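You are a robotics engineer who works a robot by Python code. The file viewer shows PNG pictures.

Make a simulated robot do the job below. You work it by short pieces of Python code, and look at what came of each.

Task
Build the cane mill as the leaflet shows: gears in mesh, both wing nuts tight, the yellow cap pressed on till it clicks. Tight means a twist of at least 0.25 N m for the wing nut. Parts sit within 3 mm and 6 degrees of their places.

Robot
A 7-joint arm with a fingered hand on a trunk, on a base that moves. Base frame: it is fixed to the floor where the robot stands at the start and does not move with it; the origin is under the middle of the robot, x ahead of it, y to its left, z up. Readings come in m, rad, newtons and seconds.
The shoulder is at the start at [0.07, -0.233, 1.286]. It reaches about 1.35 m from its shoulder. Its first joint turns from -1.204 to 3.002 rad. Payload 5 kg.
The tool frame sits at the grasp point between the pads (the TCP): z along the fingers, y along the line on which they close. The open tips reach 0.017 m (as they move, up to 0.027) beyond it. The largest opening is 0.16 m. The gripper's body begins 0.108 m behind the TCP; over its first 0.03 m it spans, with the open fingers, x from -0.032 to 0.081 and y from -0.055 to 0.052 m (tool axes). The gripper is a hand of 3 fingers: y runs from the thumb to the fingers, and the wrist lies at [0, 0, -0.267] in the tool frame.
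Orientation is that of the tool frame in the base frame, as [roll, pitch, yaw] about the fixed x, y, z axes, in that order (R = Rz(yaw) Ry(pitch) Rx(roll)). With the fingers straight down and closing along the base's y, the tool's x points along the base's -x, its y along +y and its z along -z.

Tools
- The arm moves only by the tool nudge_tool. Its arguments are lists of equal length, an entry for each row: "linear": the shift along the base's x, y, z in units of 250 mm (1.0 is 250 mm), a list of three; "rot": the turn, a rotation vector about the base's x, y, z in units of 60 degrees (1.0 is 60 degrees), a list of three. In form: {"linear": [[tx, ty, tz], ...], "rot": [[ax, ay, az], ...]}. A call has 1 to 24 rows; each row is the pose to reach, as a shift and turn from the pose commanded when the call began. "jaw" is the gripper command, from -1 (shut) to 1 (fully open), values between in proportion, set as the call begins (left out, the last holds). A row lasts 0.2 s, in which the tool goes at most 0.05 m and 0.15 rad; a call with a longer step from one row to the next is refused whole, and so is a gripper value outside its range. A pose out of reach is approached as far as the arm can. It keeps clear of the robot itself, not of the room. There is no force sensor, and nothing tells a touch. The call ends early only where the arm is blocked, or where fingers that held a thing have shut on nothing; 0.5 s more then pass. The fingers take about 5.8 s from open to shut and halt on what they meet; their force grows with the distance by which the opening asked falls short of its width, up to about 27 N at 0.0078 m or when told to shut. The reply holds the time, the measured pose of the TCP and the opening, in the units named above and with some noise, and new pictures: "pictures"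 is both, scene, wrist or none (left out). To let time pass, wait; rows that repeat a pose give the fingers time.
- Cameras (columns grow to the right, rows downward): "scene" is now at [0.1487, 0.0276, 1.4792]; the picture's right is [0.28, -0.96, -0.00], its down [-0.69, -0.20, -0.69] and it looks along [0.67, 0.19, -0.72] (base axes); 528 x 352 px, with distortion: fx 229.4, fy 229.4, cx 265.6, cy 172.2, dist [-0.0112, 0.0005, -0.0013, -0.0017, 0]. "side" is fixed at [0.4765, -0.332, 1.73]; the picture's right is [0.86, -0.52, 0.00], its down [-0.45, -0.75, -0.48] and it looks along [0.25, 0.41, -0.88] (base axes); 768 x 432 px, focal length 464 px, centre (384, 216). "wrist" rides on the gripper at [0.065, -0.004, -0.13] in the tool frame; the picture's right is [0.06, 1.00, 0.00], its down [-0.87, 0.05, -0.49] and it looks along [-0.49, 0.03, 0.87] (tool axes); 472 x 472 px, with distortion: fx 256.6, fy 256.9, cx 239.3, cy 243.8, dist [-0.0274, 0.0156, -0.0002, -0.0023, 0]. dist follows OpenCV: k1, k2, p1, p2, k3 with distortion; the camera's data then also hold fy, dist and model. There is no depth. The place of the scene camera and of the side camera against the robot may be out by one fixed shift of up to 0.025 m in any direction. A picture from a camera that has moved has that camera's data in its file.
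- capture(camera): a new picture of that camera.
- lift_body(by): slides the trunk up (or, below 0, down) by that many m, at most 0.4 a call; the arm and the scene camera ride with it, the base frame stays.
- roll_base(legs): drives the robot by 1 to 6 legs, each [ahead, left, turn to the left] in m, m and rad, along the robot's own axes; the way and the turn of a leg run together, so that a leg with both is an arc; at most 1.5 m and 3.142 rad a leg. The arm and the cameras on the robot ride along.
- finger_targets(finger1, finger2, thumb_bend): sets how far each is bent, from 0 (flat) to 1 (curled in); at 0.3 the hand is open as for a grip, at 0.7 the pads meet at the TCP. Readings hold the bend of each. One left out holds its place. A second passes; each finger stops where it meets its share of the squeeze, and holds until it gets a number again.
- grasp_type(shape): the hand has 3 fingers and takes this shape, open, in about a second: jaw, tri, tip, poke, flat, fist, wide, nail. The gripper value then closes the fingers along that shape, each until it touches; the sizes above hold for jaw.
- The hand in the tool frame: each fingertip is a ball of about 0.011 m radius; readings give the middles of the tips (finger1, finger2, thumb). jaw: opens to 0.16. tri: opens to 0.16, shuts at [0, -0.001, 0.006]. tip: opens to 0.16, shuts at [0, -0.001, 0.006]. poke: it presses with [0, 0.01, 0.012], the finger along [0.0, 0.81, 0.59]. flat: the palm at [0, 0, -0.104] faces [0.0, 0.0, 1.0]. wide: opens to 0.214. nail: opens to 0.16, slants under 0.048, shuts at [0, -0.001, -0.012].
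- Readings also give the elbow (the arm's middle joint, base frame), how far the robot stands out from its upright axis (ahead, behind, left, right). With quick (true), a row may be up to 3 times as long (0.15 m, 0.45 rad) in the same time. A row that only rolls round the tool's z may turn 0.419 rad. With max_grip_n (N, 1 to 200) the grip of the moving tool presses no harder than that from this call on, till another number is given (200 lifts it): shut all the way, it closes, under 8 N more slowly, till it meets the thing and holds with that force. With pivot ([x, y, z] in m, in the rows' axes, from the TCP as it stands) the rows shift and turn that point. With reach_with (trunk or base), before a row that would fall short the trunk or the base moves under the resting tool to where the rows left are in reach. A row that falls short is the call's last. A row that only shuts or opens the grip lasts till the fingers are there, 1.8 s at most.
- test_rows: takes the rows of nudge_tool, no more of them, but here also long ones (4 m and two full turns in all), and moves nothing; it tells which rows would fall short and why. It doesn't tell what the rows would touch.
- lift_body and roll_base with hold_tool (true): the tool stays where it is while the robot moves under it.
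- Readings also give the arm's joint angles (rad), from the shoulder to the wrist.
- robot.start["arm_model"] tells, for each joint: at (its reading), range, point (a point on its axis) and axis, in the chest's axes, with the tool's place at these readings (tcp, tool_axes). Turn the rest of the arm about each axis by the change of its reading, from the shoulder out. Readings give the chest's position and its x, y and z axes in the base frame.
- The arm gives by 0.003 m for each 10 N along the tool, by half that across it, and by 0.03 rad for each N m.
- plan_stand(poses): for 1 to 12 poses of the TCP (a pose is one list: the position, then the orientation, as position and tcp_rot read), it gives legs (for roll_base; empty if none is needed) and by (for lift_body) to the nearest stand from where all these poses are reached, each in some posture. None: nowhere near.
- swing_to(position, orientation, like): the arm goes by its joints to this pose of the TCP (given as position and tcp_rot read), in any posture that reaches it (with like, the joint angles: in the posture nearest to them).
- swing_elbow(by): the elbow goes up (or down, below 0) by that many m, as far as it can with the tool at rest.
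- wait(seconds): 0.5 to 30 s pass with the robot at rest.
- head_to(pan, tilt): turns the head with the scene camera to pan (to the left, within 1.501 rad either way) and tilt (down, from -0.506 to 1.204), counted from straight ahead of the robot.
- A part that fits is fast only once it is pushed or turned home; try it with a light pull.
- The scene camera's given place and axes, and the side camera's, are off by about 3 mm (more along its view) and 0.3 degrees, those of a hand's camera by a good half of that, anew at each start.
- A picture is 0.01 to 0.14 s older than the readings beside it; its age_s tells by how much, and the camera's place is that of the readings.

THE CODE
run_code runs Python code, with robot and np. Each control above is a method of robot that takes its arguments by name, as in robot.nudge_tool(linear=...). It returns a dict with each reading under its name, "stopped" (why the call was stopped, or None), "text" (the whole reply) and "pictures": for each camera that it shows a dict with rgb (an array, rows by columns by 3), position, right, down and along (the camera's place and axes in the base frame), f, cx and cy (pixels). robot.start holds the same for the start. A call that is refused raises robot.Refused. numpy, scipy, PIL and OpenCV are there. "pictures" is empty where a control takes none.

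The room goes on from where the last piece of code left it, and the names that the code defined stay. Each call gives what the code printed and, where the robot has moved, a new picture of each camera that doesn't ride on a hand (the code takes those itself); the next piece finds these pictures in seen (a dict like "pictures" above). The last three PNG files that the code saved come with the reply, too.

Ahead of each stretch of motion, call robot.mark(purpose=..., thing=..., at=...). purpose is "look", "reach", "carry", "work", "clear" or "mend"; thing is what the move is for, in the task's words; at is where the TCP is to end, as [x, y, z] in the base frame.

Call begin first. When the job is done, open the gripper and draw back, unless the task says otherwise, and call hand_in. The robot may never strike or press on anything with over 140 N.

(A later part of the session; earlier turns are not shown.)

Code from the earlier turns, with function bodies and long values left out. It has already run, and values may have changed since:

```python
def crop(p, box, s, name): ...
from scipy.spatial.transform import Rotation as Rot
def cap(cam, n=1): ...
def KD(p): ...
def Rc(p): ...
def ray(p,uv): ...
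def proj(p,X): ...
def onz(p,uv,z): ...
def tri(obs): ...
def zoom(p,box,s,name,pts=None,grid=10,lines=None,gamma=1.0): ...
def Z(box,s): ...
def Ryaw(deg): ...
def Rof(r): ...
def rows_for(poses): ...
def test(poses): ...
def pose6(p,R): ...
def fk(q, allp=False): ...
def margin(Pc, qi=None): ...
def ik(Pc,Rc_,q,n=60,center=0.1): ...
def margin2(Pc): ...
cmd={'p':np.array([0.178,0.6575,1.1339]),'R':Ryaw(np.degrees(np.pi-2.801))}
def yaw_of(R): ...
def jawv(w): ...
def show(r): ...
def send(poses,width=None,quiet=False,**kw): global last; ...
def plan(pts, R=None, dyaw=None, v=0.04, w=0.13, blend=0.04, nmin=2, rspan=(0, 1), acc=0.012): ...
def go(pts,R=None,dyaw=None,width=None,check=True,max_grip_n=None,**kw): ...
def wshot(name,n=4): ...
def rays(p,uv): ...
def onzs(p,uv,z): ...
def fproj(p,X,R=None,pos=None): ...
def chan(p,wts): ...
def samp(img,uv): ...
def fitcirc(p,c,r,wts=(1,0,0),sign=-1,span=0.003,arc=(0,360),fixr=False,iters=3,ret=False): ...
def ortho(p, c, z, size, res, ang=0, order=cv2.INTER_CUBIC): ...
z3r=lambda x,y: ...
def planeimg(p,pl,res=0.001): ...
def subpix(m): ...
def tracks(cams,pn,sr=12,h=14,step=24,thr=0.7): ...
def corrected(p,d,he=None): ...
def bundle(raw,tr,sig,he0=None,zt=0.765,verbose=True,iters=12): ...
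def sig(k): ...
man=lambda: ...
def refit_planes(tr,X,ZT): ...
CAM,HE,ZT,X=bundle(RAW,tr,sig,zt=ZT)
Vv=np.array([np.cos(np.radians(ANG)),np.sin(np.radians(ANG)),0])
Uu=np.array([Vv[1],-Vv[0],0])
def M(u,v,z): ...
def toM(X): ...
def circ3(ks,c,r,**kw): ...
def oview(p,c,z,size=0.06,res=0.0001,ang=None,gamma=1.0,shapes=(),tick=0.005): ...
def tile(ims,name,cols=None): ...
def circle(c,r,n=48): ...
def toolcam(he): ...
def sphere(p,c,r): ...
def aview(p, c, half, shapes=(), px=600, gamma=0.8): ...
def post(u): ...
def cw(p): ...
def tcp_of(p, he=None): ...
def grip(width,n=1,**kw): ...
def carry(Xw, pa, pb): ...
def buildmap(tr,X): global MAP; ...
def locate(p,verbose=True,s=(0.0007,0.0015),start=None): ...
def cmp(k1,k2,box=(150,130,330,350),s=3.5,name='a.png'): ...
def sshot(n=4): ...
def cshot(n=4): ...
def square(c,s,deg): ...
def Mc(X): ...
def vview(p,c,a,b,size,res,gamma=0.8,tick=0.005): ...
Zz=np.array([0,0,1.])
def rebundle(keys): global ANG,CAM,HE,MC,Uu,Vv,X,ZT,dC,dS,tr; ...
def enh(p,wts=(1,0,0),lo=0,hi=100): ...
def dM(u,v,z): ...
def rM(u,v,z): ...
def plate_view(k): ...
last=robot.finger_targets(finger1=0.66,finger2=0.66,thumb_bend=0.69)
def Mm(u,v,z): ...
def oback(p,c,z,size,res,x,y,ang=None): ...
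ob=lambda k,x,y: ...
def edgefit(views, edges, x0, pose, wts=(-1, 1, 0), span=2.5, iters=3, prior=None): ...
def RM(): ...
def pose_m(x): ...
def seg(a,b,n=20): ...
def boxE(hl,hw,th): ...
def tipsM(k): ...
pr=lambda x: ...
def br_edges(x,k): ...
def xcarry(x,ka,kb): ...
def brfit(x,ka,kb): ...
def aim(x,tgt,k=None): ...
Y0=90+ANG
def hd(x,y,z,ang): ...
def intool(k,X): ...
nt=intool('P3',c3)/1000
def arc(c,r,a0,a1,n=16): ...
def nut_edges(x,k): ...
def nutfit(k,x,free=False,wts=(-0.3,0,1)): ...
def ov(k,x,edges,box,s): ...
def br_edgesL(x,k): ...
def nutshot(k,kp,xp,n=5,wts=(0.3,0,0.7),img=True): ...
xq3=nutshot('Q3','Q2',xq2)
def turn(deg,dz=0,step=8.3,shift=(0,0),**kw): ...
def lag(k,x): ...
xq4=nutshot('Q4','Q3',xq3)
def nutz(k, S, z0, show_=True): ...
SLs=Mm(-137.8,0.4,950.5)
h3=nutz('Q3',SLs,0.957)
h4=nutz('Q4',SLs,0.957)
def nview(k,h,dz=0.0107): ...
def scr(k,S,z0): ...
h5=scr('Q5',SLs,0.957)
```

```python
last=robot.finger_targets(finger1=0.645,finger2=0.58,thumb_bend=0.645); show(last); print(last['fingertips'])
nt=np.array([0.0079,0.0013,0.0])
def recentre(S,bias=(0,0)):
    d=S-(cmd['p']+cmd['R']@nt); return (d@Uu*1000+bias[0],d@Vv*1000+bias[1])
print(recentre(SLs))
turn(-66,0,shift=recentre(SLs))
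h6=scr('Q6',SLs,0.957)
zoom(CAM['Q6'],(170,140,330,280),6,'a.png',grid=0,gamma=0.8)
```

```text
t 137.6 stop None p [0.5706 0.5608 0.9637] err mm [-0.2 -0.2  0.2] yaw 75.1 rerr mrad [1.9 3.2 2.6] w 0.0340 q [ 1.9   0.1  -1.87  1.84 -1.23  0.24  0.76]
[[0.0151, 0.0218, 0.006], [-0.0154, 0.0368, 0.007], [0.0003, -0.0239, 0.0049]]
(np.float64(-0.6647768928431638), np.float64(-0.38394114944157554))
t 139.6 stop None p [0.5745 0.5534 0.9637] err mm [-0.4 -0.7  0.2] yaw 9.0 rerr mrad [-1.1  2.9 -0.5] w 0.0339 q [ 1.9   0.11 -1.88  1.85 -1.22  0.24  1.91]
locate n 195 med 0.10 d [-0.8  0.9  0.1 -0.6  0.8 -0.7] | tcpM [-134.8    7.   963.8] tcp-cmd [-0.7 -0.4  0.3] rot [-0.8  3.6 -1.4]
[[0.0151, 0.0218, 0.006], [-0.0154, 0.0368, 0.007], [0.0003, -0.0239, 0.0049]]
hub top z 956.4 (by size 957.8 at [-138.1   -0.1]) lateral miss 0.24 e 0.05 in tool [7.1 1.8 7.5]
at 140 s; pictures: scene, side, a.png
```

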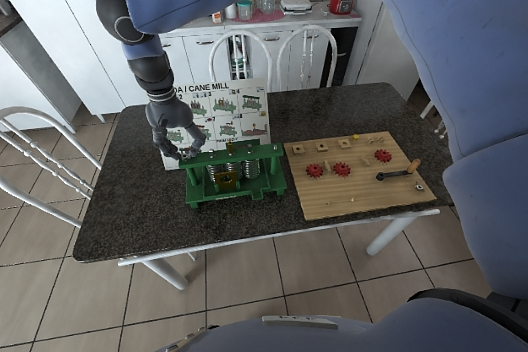

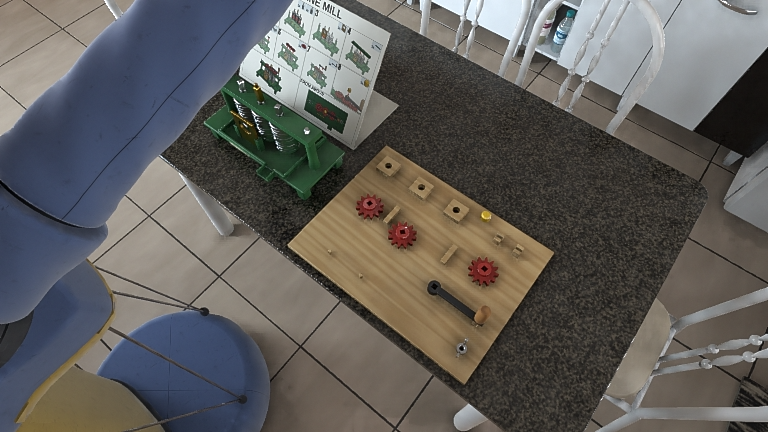

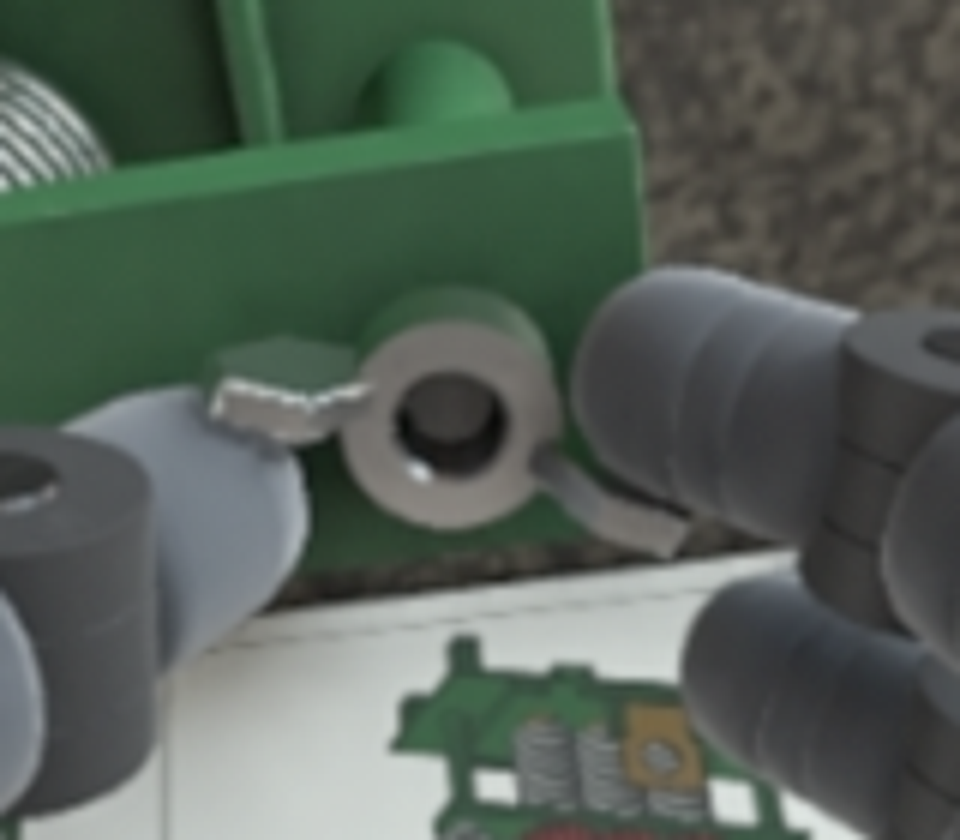

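```python
def wingang(k,h):
    # direction of the wing tops (mill frame) and in the tool frame
    p=CAM[k]; img=chan(p,(1,-0.8,0.3)); best=[]
    for a in np.arange(0,180,0.5):
        d=dM(np.cos(np.radians(a)),np.sin(np.radians(a)),0); n_=np.cross(Zz,d); rr=np.r_[np.linspace(-21,-15,7),np.linspace(15,21,7)]
        f=lambda t:samp(img,fproj(p,h+dM(0,0,10.7)+rr[:,None]*d+t*n_)).mean()
        best.append((f(-1)+f(0)+f(1))/3-(f(-3.2)+f(3.2))/2)
    a=np.argmax(best)*0.5; return a,((yaw_of(tcp_of(p)[1])-Y0)-a)%180
r=turn(-20,-0.3)
ye=Rot.from_matrix(Rof(r)@cmd['R'].T).as_rotvec()[2]*1000
if ye<10: turn(-38,-0.5)
h7=scr('Q7',SLs,0.956)
cmp('Q6','Q7',box=(180,160,310,260),s=5)
print(last['text'])
```

```text
t 140.6 stop None p [0.5744 0.552  0.9638] err mm [0.  0.6 0.6] yaw -11.0 rerr mrad [2.5 4.6 0.4] w 0.0337 q [ 1.92  0.11 -1.9   1.86 -1.2   0.25  2.27]
t 142.1 stop None p [0.5711 0.5481 0.9635] err mm [0.  0.7 0.8] yaw -49.4 rerr mrad [ 4.2  4.4 -6.4] w 0.0328 q [ 1.87  0.13 -1.84  1.87 -1.27  0.21  2.93]
locate n 153 med 0.11 d [-0.9  0.6  1.   1.  -0.3 -1.6] | tcpM [-130.5    0.8  963.3] tcp-cmd [-1.2  0.1  0.6] rot [ 3.7  3.2 -6.1]
[[0.0148, 0.0227, 0.0062], [-0.0154, 0.0368, 0.007], [0.0001, -0.0216, 0.004]]
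hub top z 956.1 (by size 957.7 at [-138.4    0.2]) lateral miss 0.08 e 0.13 in tool [7.  2.2 7.3]
t: 142.1
position: [0.5711, 0.5481, 0.9635]
tcp_rot: [-3.141, -0.006, 2.28]
grip_width: 0.0328
shape: fingers
bend: [0.64, 0.57, 0.64]
fingertips: [[0.0148, 0.0227, 0.0062], [-0.0154, 0.0368, 0.007], [0.0001, -0.0216, 0.004]]
joint angles: [1.866, 0.129, -1.838, 1.868, -1.267, 0.211, 2.93]
elbow: [0.6826, 0.1513, 1.4404]
joints allow a turn about the tool's z of: [0.0, -6.283]
trunk travel left (down, up): [-0.676, 0.264]
robot x, y, heading: [0.0214, 0.2061, 0.338]
stands out: [0.72, 0.28, 0.28, 0.354]
chest position: [0.0278, 0.2018, 1.2854]
chest axes: [[0.943, 0.3328, -0.0049], [-0.3328, 0.943, 0.0017], [0.0052, 0.0, 1.0]]
head pan, tilt: [-0.15, 0.901]
at 142 s; pictures: scene, side, a.png
```

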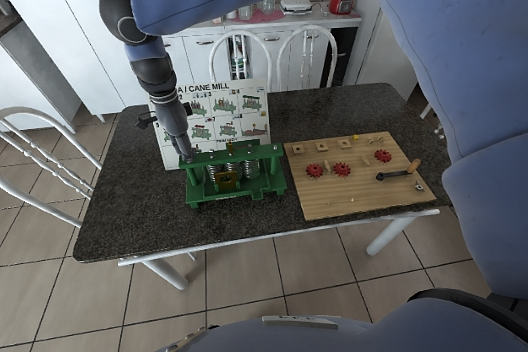

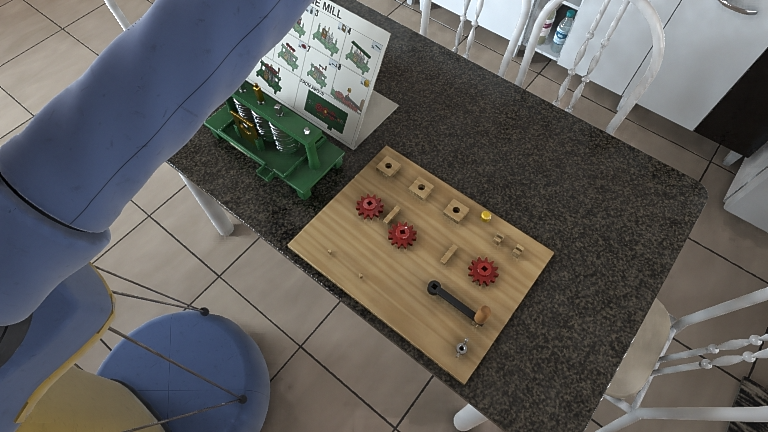

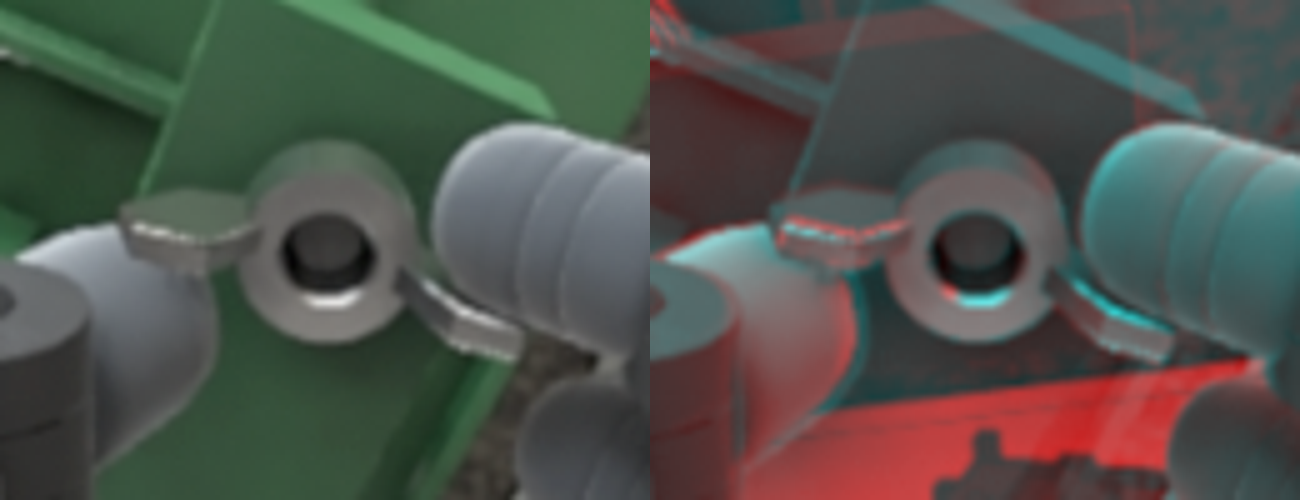

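```python
def turnrows(p0,Ra,deg,n):
    pv=p0+Ra@nt; out=[]
    for i in range(1,n+1):
        D=Rot.from_euler('z',deg*i/n,degrees=True).as_matrix(); out.append((pv+D@(p0-pv),D@Ra))
    return out
for deg in (350,363,366,372):
    up=(cmd['p']+dM(0,0,22),cmd['R']); rows=turnrows(*up,deg,18); print(deg,test([up]+rows+[(rows[-1][0]+dM(0,0,-22),rows[-1][1])])['text'].split('\n')[0])
def studview(k,h):
    P_,R_=tcp_of(CAM[k]); return oview(CAM[k],h,h[2],(0.024,0.024),0.00007,ang=yaw_of(R_)-180,gamma=0.6,shapes=[circle(SLs,0.004)],tick=0.001)
tile([studview(k,h) for k,h in [('Q3',h3),('Q4',h4),('Q5',h5),('Q6',h6),('Q7',h7)]],'a.png',3)
```

```text
350 would fall short: row 11, 12, 13, 14, 15, 16, 17, 18, 19, 20 (row 11: joint 5, 7 at its end (1 is at the shoulder); short by 0.002 m and 2.758 rad; another posture of the arm reaches the last pose; with reach_with the robot looks for a place from which the rows are in reach)
363 would fall short: row 10, 11, 12, 13, 14, 15, 16, 17, 18, 19 (row 10: joint 5, 7 at its end (1 is at the shoulder); short by 0.003 m and 2.985 rad; another posture of the arm reaches the last pose; with reach_with the robot looks for a place from which the rows are in reach)
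366 would fall short: row 10, 11, 12, 13, 14, 15, 16, 17, 18 (row 10: joint 5, 7 at its end (1 is at the shoulder); short by 0.003 m and 2.95 rad; another posture of the arm reaches the last pose; with reach_with the robot looks for a place from which the rows are in reach)
372 would fall short: row 10, 11, 12, 13, 14, 15, 16, 17, 18 (row 10: joint 5, 7 at its end (1 is at the shoulder); short by 0.003 m and 2.915 rad; another posture of the arm reaches the last pose; with reach_with the robot looks for a place from which the rows are in reach)
at 142 s; pictures: scene, side, a.png
```

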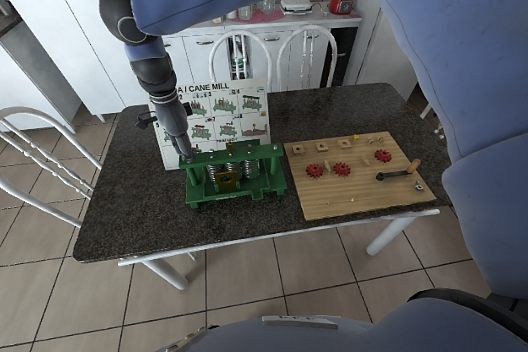

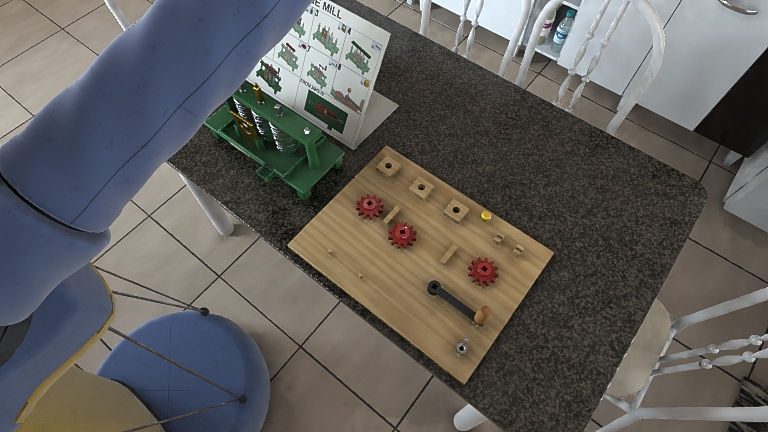

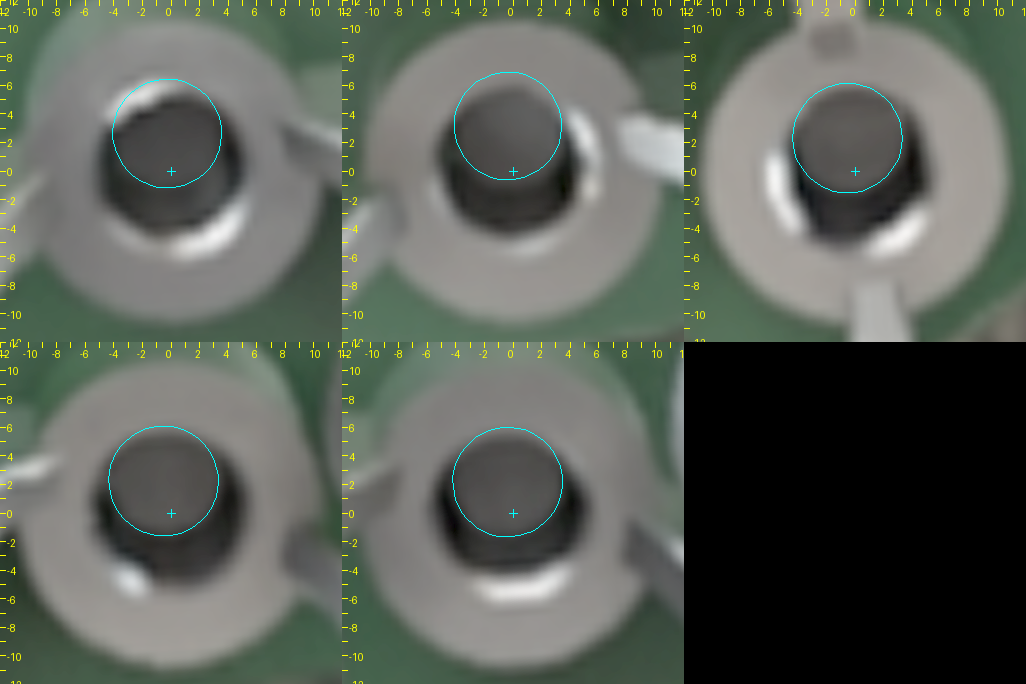

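```python
def rows_for(poses):
    lin=[((np.array(p)-cmd['p'])/0.25).tolist() for p,R in poses]; rot=[]; prev=np.zeros(3)
    for p,R in poses:
        v=Rot.from_matrix(R@cmd['R'].T).as_rotvec(); a=np.linalg.norm(v)
        if a>1e-6: v=min([v*(a+2*np.pi*k)/a for k in(-1,0,1)],key=lambda c:np.linalg.norm(c-prev))
        prev=v; rot.append((v/np.radians(60)).tolist())
    return lin,rot
for deg in (186,330,350,366):
    up=(cmd['p']+dM(0,0,22),cmd['R']); rows=turnrows(*up,deg,18)
    try: print(deg,test([up]+rows+[(rows[-1][0]+dM(0,0,-22),rows[-1][1])])['text'].split('\n')[0])
    except Exception as ex: print(deg,ex)
```

```text
186 every row is in reach
330 every row is in reach
350 every row is in reach
366 would fall short: row 19, 20 (row 19: joint 3, 7 at its end (1 is at the shoulder); short by 0.001 m and 0.105 rad; another posture of the arm reaches the last pose; with reach_with the robot looks for a place from which the rows are in reach)
at 142 s; pictures: scene, side
```

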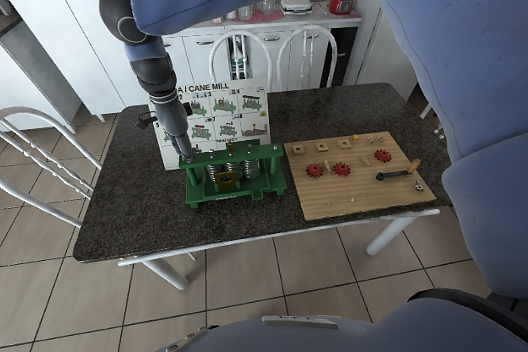

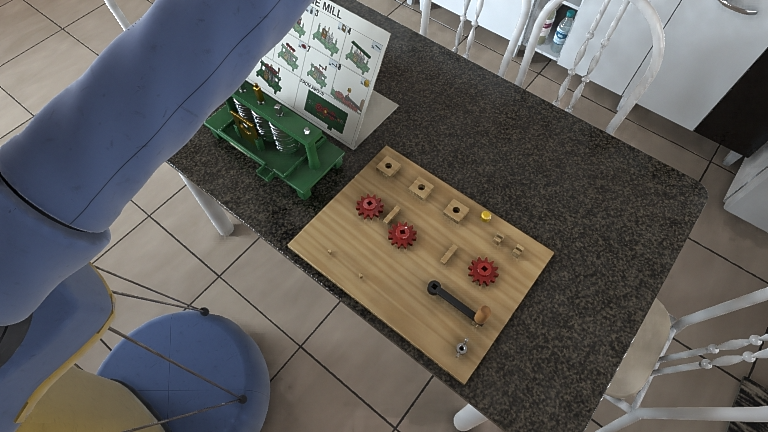

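```python
def handpose(S,yaw,z): R=Ryaw(yaw); return (np.r_[(S-R@nt)[:2],z],R)
def rewind(S,z_end,deg=188,lift=0.0225):
    y=yaw_of(cmd['R']); z=cmd['p'][2]
    rows=[handpose(S,y+5,z+0.006),handpose(S,y+10,z+lift)]
    a=rows[-1][0]; b=handpose(S,y+deg,z+lift)[0]; m=(a+b)/2
    rows.append((m,Ryaw(y+18))); n=int(np.ceil((deg-26)/23.5))
    rows+=[(m,Ryaw(y+18+(deg-26)*i/n)) for i in range(1,n+1)]
    rows+=[handpose(S,y+deg,zz_) for zz_ in (z+lift,z+lift-0.003,z+lift-0.012,z_end+0.002,z_end)]
    return send(rows)
rewind(SLs,0.962)
h8=scr('Q8',SLs,0.956)
cmp('Q7','Q8',box=(180,160,310,260),s=5)
```

```text
t 145.5 stop None p [0.5604 0.5604 0.9612] err mm [-1.4  0.1 -0.8] yaw 139.0 rerr mrad [-1.4  3.9  0.6] w 0.0340 q [ 2.13 -0.01 -2.15  1.89 -0.86  0.36 -0.22]
locate n 113 med 0.10 d [ 0.6 -0.2 -0.3  0.4 -0.2 -1.2] | tcpM [-144.8   -2.3  962.1] tcp-cmd [ 0.1 -0.6  0.1] rot [-1.1  3.2 -1.2]
[[0.015, 0.0224, 0.0074], [-0.0154, 0.0368, 0.007], [0.0001, -0.0237, 0.0051]]
hub top z 956.7 (by size 957.8 at [-137.2    0.4]) lateral miss 0.35 e 0.05 in tool [7.5 1.2 5.3]
at 146 s; pictures: scene, side, a.png
```

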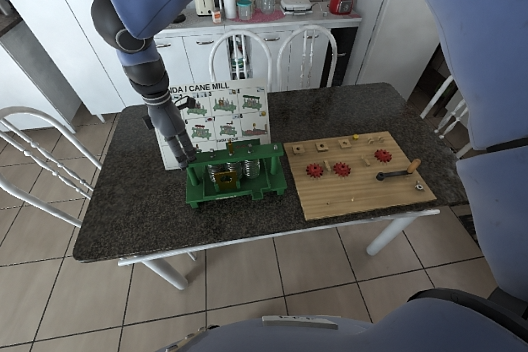

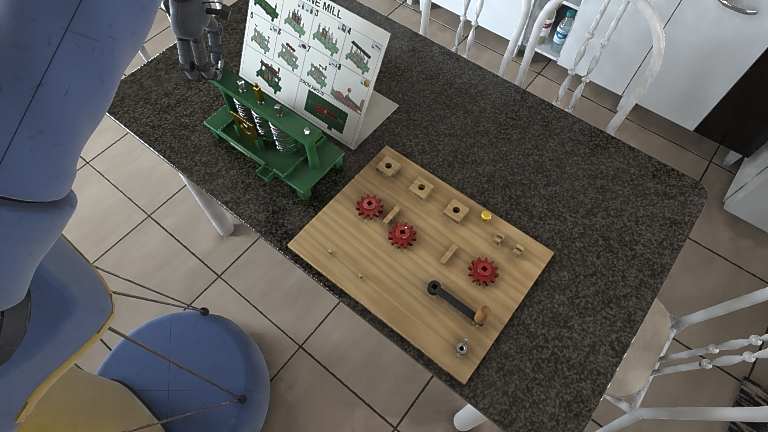

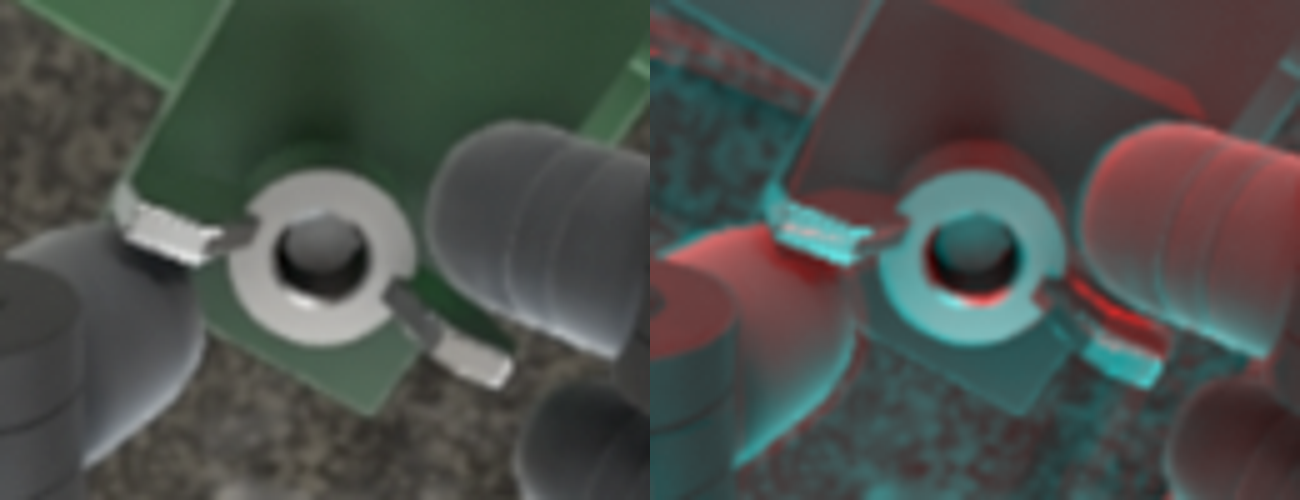

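```python
def yerr(r): return Rot.from_matrix(Rof(r)@cmd['R'].T).as_rotvec()[2]*1000
r=turn(-64,-0.5)
if yerr(r)<10: r=turn(-66,-0.5)
h9=scr('Q9',SLs,0.955)
if yerr(r)<10: r=turn(-50,-0.5)
h10=scr('Q10',SLs,0.955)
cmp('Q6','Q9',box=(180,160,310,260),s=5)
tile([studview(k,h) for k,h in [('Q6',h6),('Q9',h9),('Q10',h10)]],'b.png',3)
```

```text
t 147.6 stop None p [0.5687 0.5615 0.9624] err mm [-1.5  0.   0.9] yaw 74.7 rerr mrad [-4.2  3.8 -4.4] w 0.0340 q [ 2.02  0.04 -2.03  1.86 -1.04  0.32  0.82]
t 149.7 stop None p [0.5741 0.553  0.9617] err mm [-0.8 -1.1  0.7] yaw 9.0 rerr mrad [ 2.7 -0.6 -0.5] w 0.0349 q [ 1.93  0.1  -1.92  1.86 -1.17  0.25  1.93]
locate n 195 med 0.09 d [-0.6 -0.1 -0.4 -0.7  0.8 -3. ] | tcpM [-134.8    6.9  962.3] tcp-cmd [-0.9 -0.4  1.3] rot [ 1.3  1.7 -3.4]
[[0.015, 0.0224, 0.0074], [-0.0154, 0.0368, 0.007], [-0.0006, -0.0254, 0.003]]
hub top z 955.7 (by size 956.7 at [-138.1   -0. ]) lateral miss 0.22 e 0.05 in tool [7.  1.7 6.6]
t 151.5 stop None p [0.5722 0.5482 0.961 ] err mm [0.2 0.2 0.5] yaw -41.1 rerr mrad [ 3.4  6.3 -2. ] w 0.0307 q [ 1.87  0.13 -1.84  1.86 -1.26  0.21  2.78]
locate n 180 med 0.10 d [ 0.3  0.2 -0.9 -0.6 -0.1  3.3] | tcpM [-130.8    2.4  961. ] tcp-cmd [-0.8  0.3  0.5] rot [3.8 7.5 0.5]
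[[0.0155, 0.0189, 0.0055], [-0.0154, 0.0368, 0.007], [0.0004, -0.0241, 0.0034]]
hub top z 955.8 (by size 956.0 at [-137.8    0.3]) lateral miss 0.04 e 0.09 in tool [7.  1.5 5.2]
at 151 s; pictures: scene, side, a.png, b.png
```

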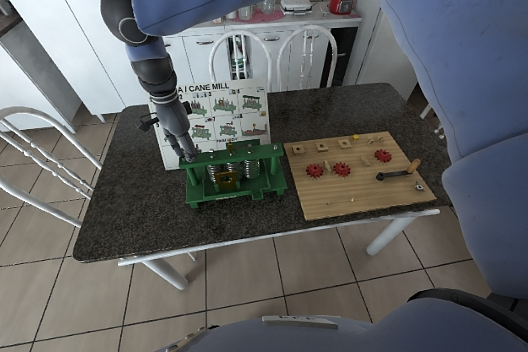

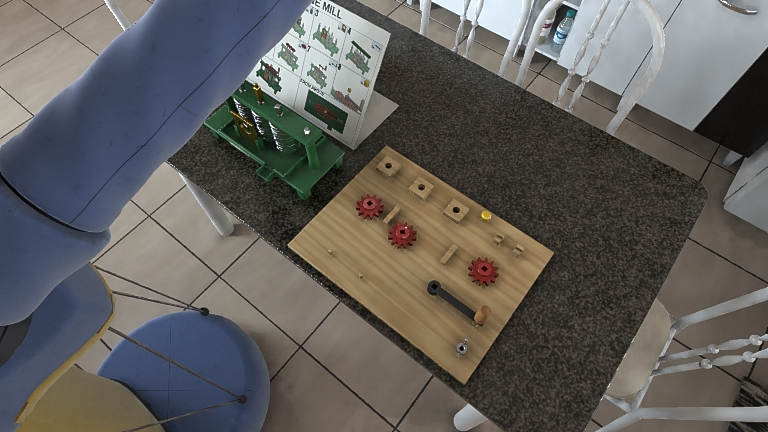

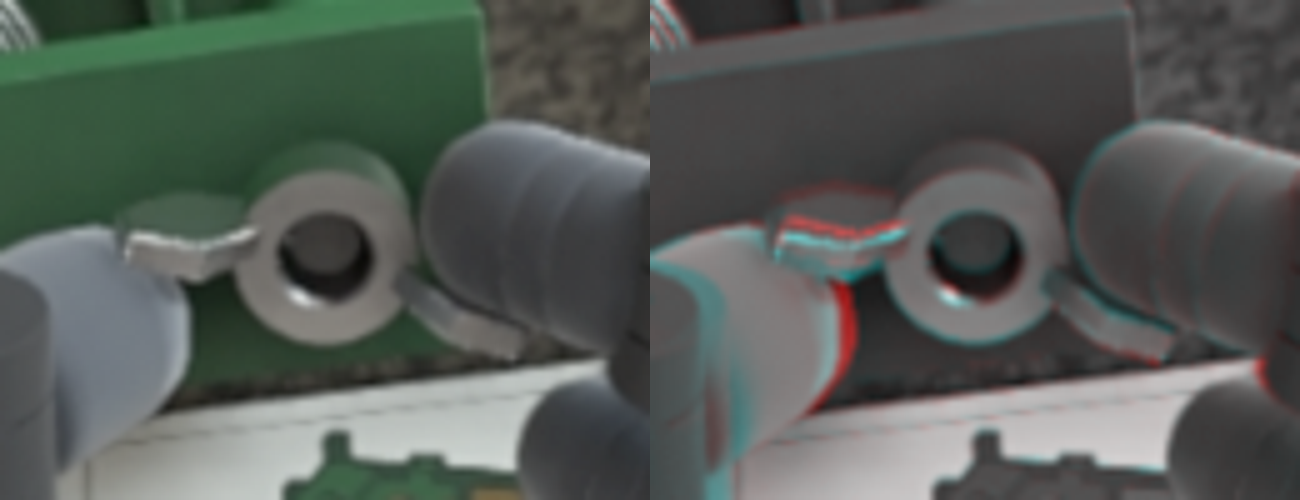

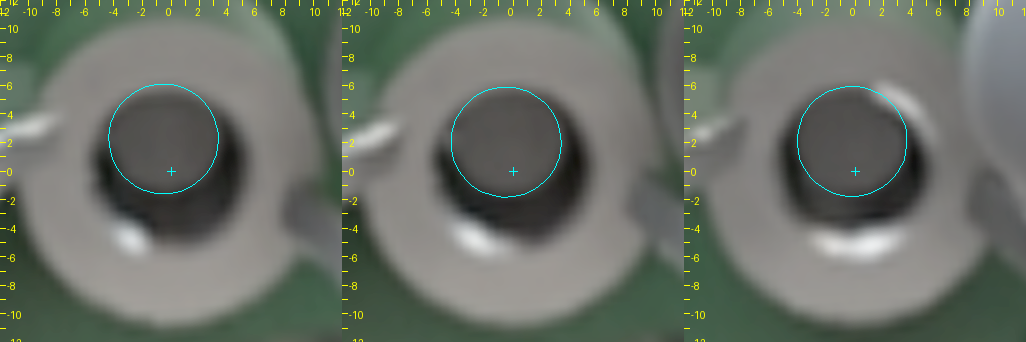

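```python
HS=[]
def stroke(S,z0,deg,tag,chunks=2):
    rewind(S,z0+0.0058)
    for i in range(chunks):
        r=turn(-deg/chunks,-0.75*deg/188/chunks)
        if yerr(r)>9: print('RESIST'); break
    h=scr(tag,S,z0); HS.append((tag,h)); return h,yerr(r)
h,e=stroke(SLs,0.9556,130,'Q11')
if e<9: h,e=stroke(SLs,0.9551,188,'Q12')
cmp('Q11','Q12',box=(180,160,310,260),s=5)
```

```text
t 154.9 stop None p [0.5604 0.5598 0.9623] err mm [-0.6  0.2  0.9] yaw 146.8 rerr mrad [-0.8  5.3 -4. ] w 0.0335 q [ 2.15 -0.02 -2.18  1.9  -0.82  0.37 -0.34]
t 156.9 stop None p [0.5691 0.5618 0.9621] err mm [-0.2 -0.   1. ] yaw 81.9 rerr mrad [-4.7  2.3 -2.6] w 0.0312 q [ 2.05  0.03 -2.06  1.86 -0.99  0.34  0.72]
t 159.0 stop None p [0.5733 0.5547 0.9617] err mm [-1.5 -0.6  0.8] yaw 16.9 rerr mrad [ 2.   5.8 -2.1] w 0.0313 q [ 1.95  0.09 -1.94  1.86 -1.14  0.27  1.79]
locate n 177 med 0.11 d [ 0.2 -0.  -1.2 -1.2 -0.8 -0.9] | tcpM [-135.3    7.1  962.4] tcp-cmd [-0.8 -1.   1.5] rot [ 0.5  5.9 -4. ]
[[0.0154, 0.0219, 0.0091], [-0.0154, 0.0368, 0.007], [-0.0002, -0.0217, 0.0029]]
hub top z 954.7 (by size 955.9 at [-138.    -0.1]) lateral miss 0.20 e 0.06 in tool [6.8 2.2 7.7]
t 162.3 stop None p [0.5595 0.552  0.962 ] err mm [ 0.3 -0.   1.1] yaw -155.1 rerr mrad [ 1.  -0.7 -2.3] w 0.0303 q [ 2.24 -0.08 -2.28  1.92 -0.66  0.4  -1.3 ]
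t 165.2 stop None p [0.5648 0.5619 0.961 ] err mm [-0.5 -0.1  0.5] yaw 110.9 rerr mrad [ 1.9 -2.1 -1.7] w 0.0313 q [ 2.08  0.02 -2.09  1.87 -0.94  0.34  0.24]
t 168.0 stop None p [0.5741 0.5551 0.9606] err mm [-0.7 -0.2  0.5] yaw 16.8 rerr mrad [ 0.4  4.3 -4.1] w 0.0296 q [ 1.94  0.09 -1.94  1.86 -1.15  0.26  1.8 ]
locate n 172 med 0.10 d [-0.6 -0.  -0.7 -0.1 -2.8 -1.8] | tcpM [-135.2    7.1  961.2] tcp-cmd [-0.8 -1.1  1.1] rot [ 0.2  4.2 -5.8]
[[0.0155, 0.0228, 0.0075], [-0.0154, 0.0368, 0.007], [0.0004, -0.0198, 0.003]]
hub top z 954.1 (by size 955.4 at [-138.1   -0.2]) lateral miss 0.37 e 0.10 in tool [6.9 2.4 7.2]
at 168 s; pictures: scene, side, a.png
```

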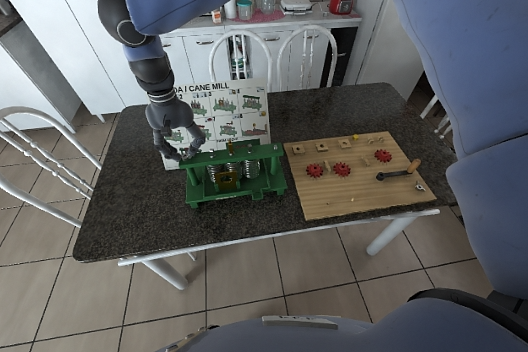

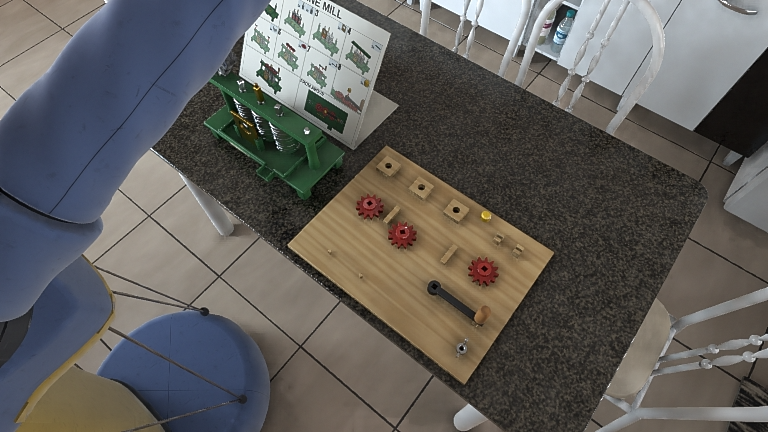

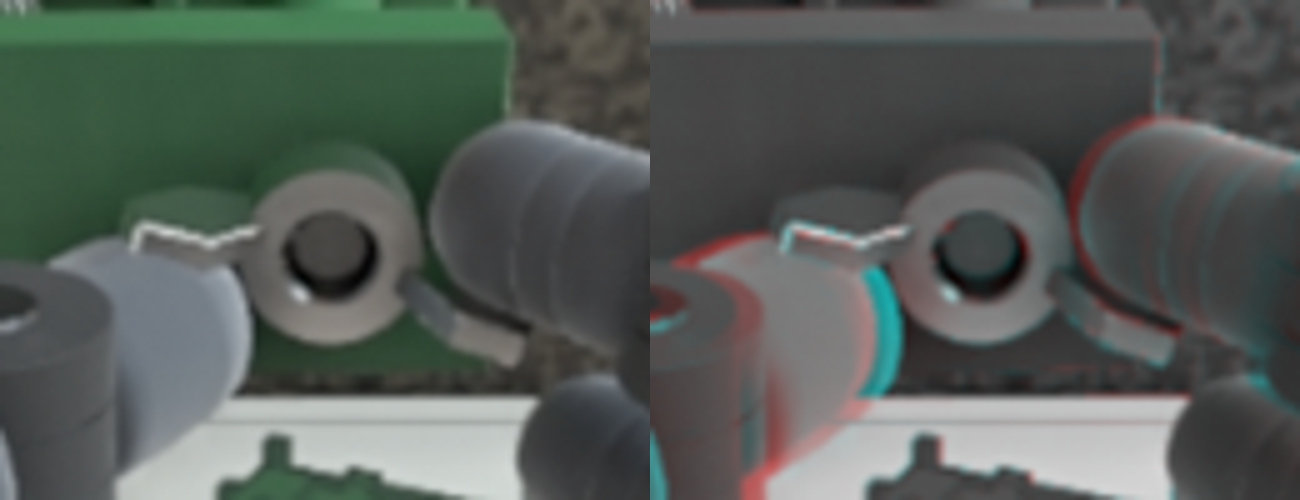

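```python
nt=np.array([0.0084,0.0010,0.0]); zc=0.9544
for i in range(3):
    h,e=stroke(SLs,zc,188,'Q%d'%(13+i),chunks=2); zc-=0.00075
    ft=np.array(last['fingertips'])
    if e>9 or abs(ft[2,1]+0.0225)>0.0045 or abs(ft[0,1]-0.022)>0.0045: break
cmp('Q12',HS[-1][0],box=(180,160,310,260),s=5)
```

```text
t 171.5 stop None p [0.5585 0.551  0.9606] err mm [-0.3 -0.5  0.4] yaw -155.0 rerr mrad [1.  1.6 0.7] w 0.0289 q [ 2.22 -0.06 -2.27  1.92 -0.69  0.39 -1.31]
t 174.3 stop None p [0.5635 0.5623 0.962 ] err mm [-1.3 -0.1  2.2] yaw 111.2 rerr mrad [4.5 2.4 3.3] w 0.0296 q [ 2.08  0.02 -2.09  1.87 -0.95  0.33  0.23]
t 177.0 stop None p [0.5749 0.5559 0.9604] err mm [-0.3  0.2  1. ] yaw 17.1 rerr mrad [-3.6  6.2  1.9] w 0.0295 q [ 1.93  0.1  -1.92  1.85 -1.18  0.26  1.78]
locate n 174 med 0.09 d [-0.7 -0.8 -0.3  1.5 -0.3 -0.8] | tcpM [-135.8    7.5  960.8] tcp-cmd [-1.  -0.8  1.3] rot [-4.3  6.5 -1. ]
[[0.015, 0.023, 0.0064], [-0.0154, 0.0368, 0.007], [0.0004, -0.0198, 0.003]]
hub top z 953.3 (by size 954.7 at [-138.1   -0.2]) lateral miss 0.32 e 0.05 in tool [7.2 1.8 7.5]
t 180.3 stop None p [0.5595 0.5518 0.9611] err mm [0.7 0.3 1.6] yaw -155.0 rerr mrad [ 1.1  6.  -0.3] w 0.0297 q [ 2.21 -0.05 -2.25  1.92 -0.71  0.39 -1.32]
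t 183.1 stop None p [0.5654 0.5626 0.9604] err mm [0.6 0.2 1.3] yaw 110.9 rerr mrad [ 2.2  2.6 -1.7] w 0.0298 q [ 2.06  0.03 -2.07  1.87 -0.97  0.33  0.22]
t 186.0 stop None p [0.5766 0.5555 0.9584] err mm [ 1.4 -0.2 -0.3] yaw 16.9 rerr mrad [ 2.5  0.8 -1.1] w 0.0341 q [ 1.92  0.1  -1.92  1.85 -1.18  0.25  1.78]
locate n 157 med 0.10 d [-0.6  0.8 -0.5  0.1 -1.4 -3.4] | tcpM [-135.3    8.1  959.5] tcp-cmd [-0.2 -1.1  0.8] rot [ 2.4  2.6 -3.7]
[[0.0148, 0.028, 0.0054], [-0.0154, 0.0368, 0.007], [0.0004, -0.0198, 0.003]]
hub top z 952.4 (by size 953.7 at [-138.1   -0.2]) lateral miss 0.36 e 0.10 in tool [7.9 2.3 7.1]
at 186 s; pictures: scene, side, a.png
```

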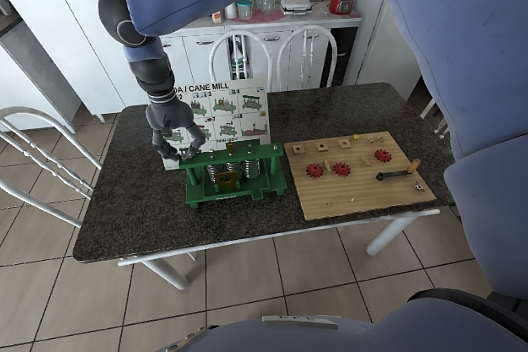

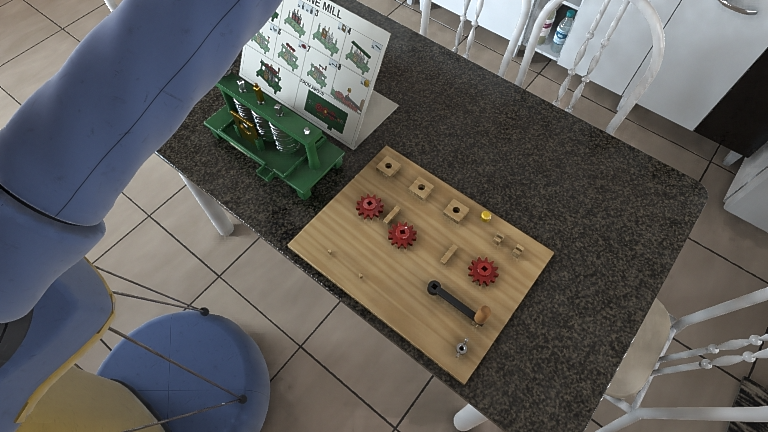

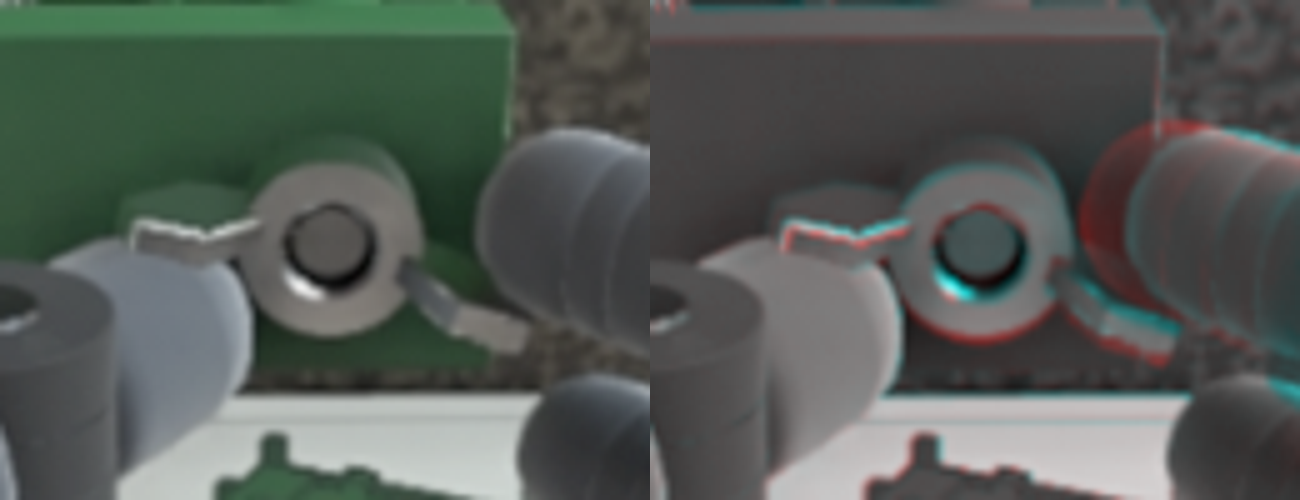

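```python
def fork():
    global last
    last=robot.finger_targets(finger1=0.648,thumb_bend=0.648); print(last['fingertips'])
fork()
for i in range(2):
    h,e=stroke(SLs,zc,188,'Q%d'%(15+i),chunks=2+i); zc-=0.00075
    ft=np.array(last['fingertips'])
    if e>9 or abs(ft[2,1]+0.0225)>0.0045 or abs(ft[0,1]-0.022)>0.0045: break
cmp('Q14',HS[-1][0],box=(180,160,310,260),s=5)
```

```text
[[0.0149, 0.0222, 0.0052], [-0.0154, 0.0368, 0.007], [-0.0004, -0.0233, 0.0049]]
t 190.8 stop None p [0.5578 0.5525 0.9596] err mm [-1.   1.   0.9] yaw -154.9 rerr mrad [-0.5 -0.3  1.7] w 0.0341 q [ 2.2  -0.05 -2.24  1.92 -0.73  0.38 -1.33]
t 193.8 stop None p [0.5657 0.5633 0.9586] err mm [0.9 0.9 0.3] yaw 111.0 rerr mrad [ 2.4 -0.8 -0.7] w 0.0319 q [ 2.04  0.03 -2.06  1.87 -0.99  0.31  0.22]
t 196.7 stop None p [0.5745 0.5547 0.9589] err mm [-0.7 -1.   1. ] yaw 16.9 rerr mrad [-0.3  3.  -2.1] w 0.0369 q [ 1.91  0.1  -1.9   1.84 -1.2   0.24  1.78]
locate n 158 med 0.09 d [-0.5  0.8 -0.9  0.7 -1.4 -0.9] | tcpM [-135.7    7.9  958.5] tcp-cmd [-0.6 -0.8  0.6] rot [-2.7  4.2 -3.5]
[[0.0153, 0.0261, 0.0048], [-0.0154, 0.0368, 0.007], [0.0, -0.0237, 0.0048]]
hub top z 951.7 (by size 953.5 at [-138.1   -0.3]) lateral miss 0.30 e 0.05 in tool [7.6 1.9 6.9]
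t 200.3 stop None p [0.5586 0.5514 0.9568] err mm [-0.2 -0.1 -1.1] yaw -155.2 rerr mrad [ 2.4  1.1 -4.3] w 0.0336 q [ 2.18 -0.04 -2.22  1.92 -0.75  0.37 -1.33]
t 202.4 stop None p [0.56   0.5601 0.9589] err mm [-0.8 -0.   1.2] yaw 142.3 rerr mrad [-4.1  0.6 -0.6] w 0.0336 q [ 2.08  0.01 -2.1   1.88 -0.93  0.34 -0.3 ]
t 204.5 stop None p [0.5698 0.5617 0.9584] err mm [ 0.4 -0.6  1. ] yaw 79.6 rerr mrad [ 0.9 -0.8 -0.9] w 0.0391 q [ 1.98  0.06 -1.99  1.85 -1.08  0.29  0.73]
t 206.6 stop None p [0.5759 0.5555 0.9586] err mm [ 0.7 -0.2  1.4] yaw 17.0 rerr mrad [ 3.8  3.3 -0.1] w 0.0283 q [ 1.9   0.11 -1.89  1.85 -1.2   0.23  1.78]
locate n 166 med 0.10 d [ 0.5 -1.3  0.1 -0.7 -1.6 -1.5] | tcpM [-136.9    7.5  957.8] tcp-cmd [-1.3  0.2  0.6] rot [ 3.7  2.5 -3. ]
[[0.0147, 0.0175, 0.0079], [-0.0154, 0.0368, 0.007], [0.0003, -0.0226, 0.0018]]
hub top z 950.8 (by size 952.3 at [-138.    -0.2]) lateral miss 0.22 e 0.05 in tool [7.2 0.6 7. ]
at 207 s; pictures: scene, side, a.png
```

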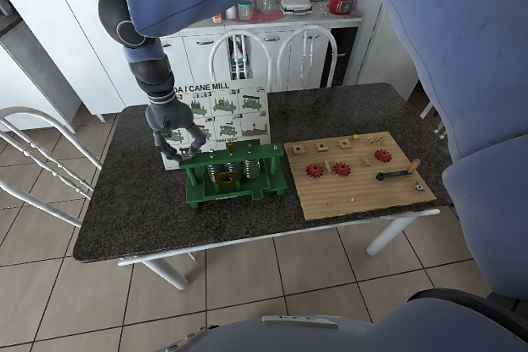

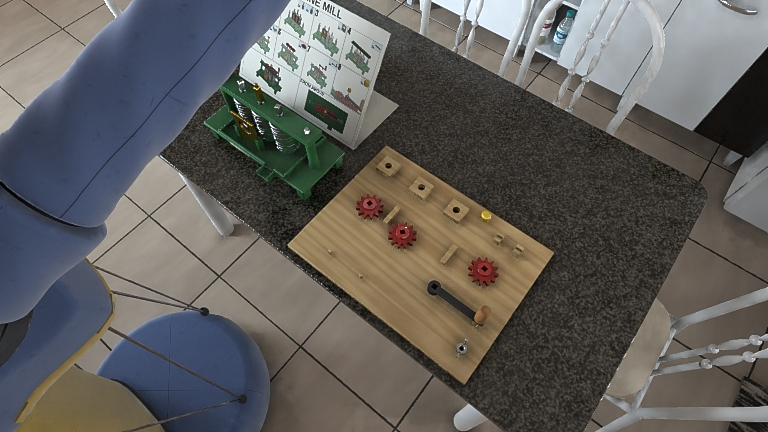

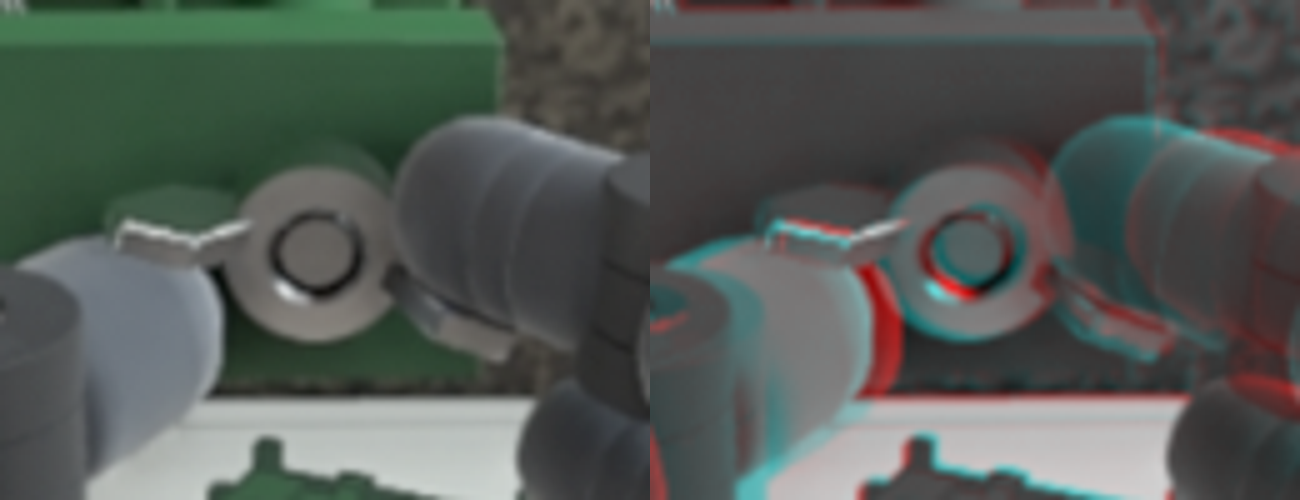

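```python
# hand-eye-free heights: triangulate bridge corners and the stud top from the views round the stud
ks=['Q4','Q5','Q6','Q7','Q8','Q10','Q16']
def endE(x,k): return [seg([-160,-19,0],[-160,19,0],16),seg([-158,22,0],[-80,22,0],25),seg([-158,-22,0],[-80,-22,0],25)]
tile([oview(CAM[k],Mm(-138,0,0),0.939,0.056,0.00016,gamma=0.6,shapes=[E@pose_m(np.r_[0.2,0.2,939,0,0,0])[0].T+Mm(0.2,0.2,939) for E in boxE(160,22,15)[:1]]) for k in ['Q3']+ks],'a.png',4)
for k in ['Q14','Q15','Q16']:
    a=fitcirc(CAM[k],Mm(-138,0,950.5),0.004,wts=(0.5,0,0.5),span=0.001); b=fitcirc(CAM[k],Mm(-138,0,950.5),0.0105,wts=(0.5,0,0.5),span=0.002)
    o=CAM[k]['position']; d=a[0]-o; t=((b[0]-a[0])[:2]@d[:2])/(d[:2]@d[:2]); print(k,Mc(a[0]),a[1],Mc(b[0]),b[1],'hub above stud %.2f'%(-t*d[2]*1000))
```

```text
Q14 [-138.1    0.3  950.5] 0.004038892577559015 [-138.2    1.1  950.5] 0.010755728438548544 hub above stud 2.16
Q15 [-138.1    0.3  950.5] 0.004039602907609015 [-138.1    0.9  950.5] 0.010726181620759749 hub above stud 1.55
Q16 [-138.1    0.1  950.5] 0.0040510295654114375 [-138.     0.5  950.5] 0.010640046972996295 hub above stud 1.04
at 207 s; pictures: a.png
```

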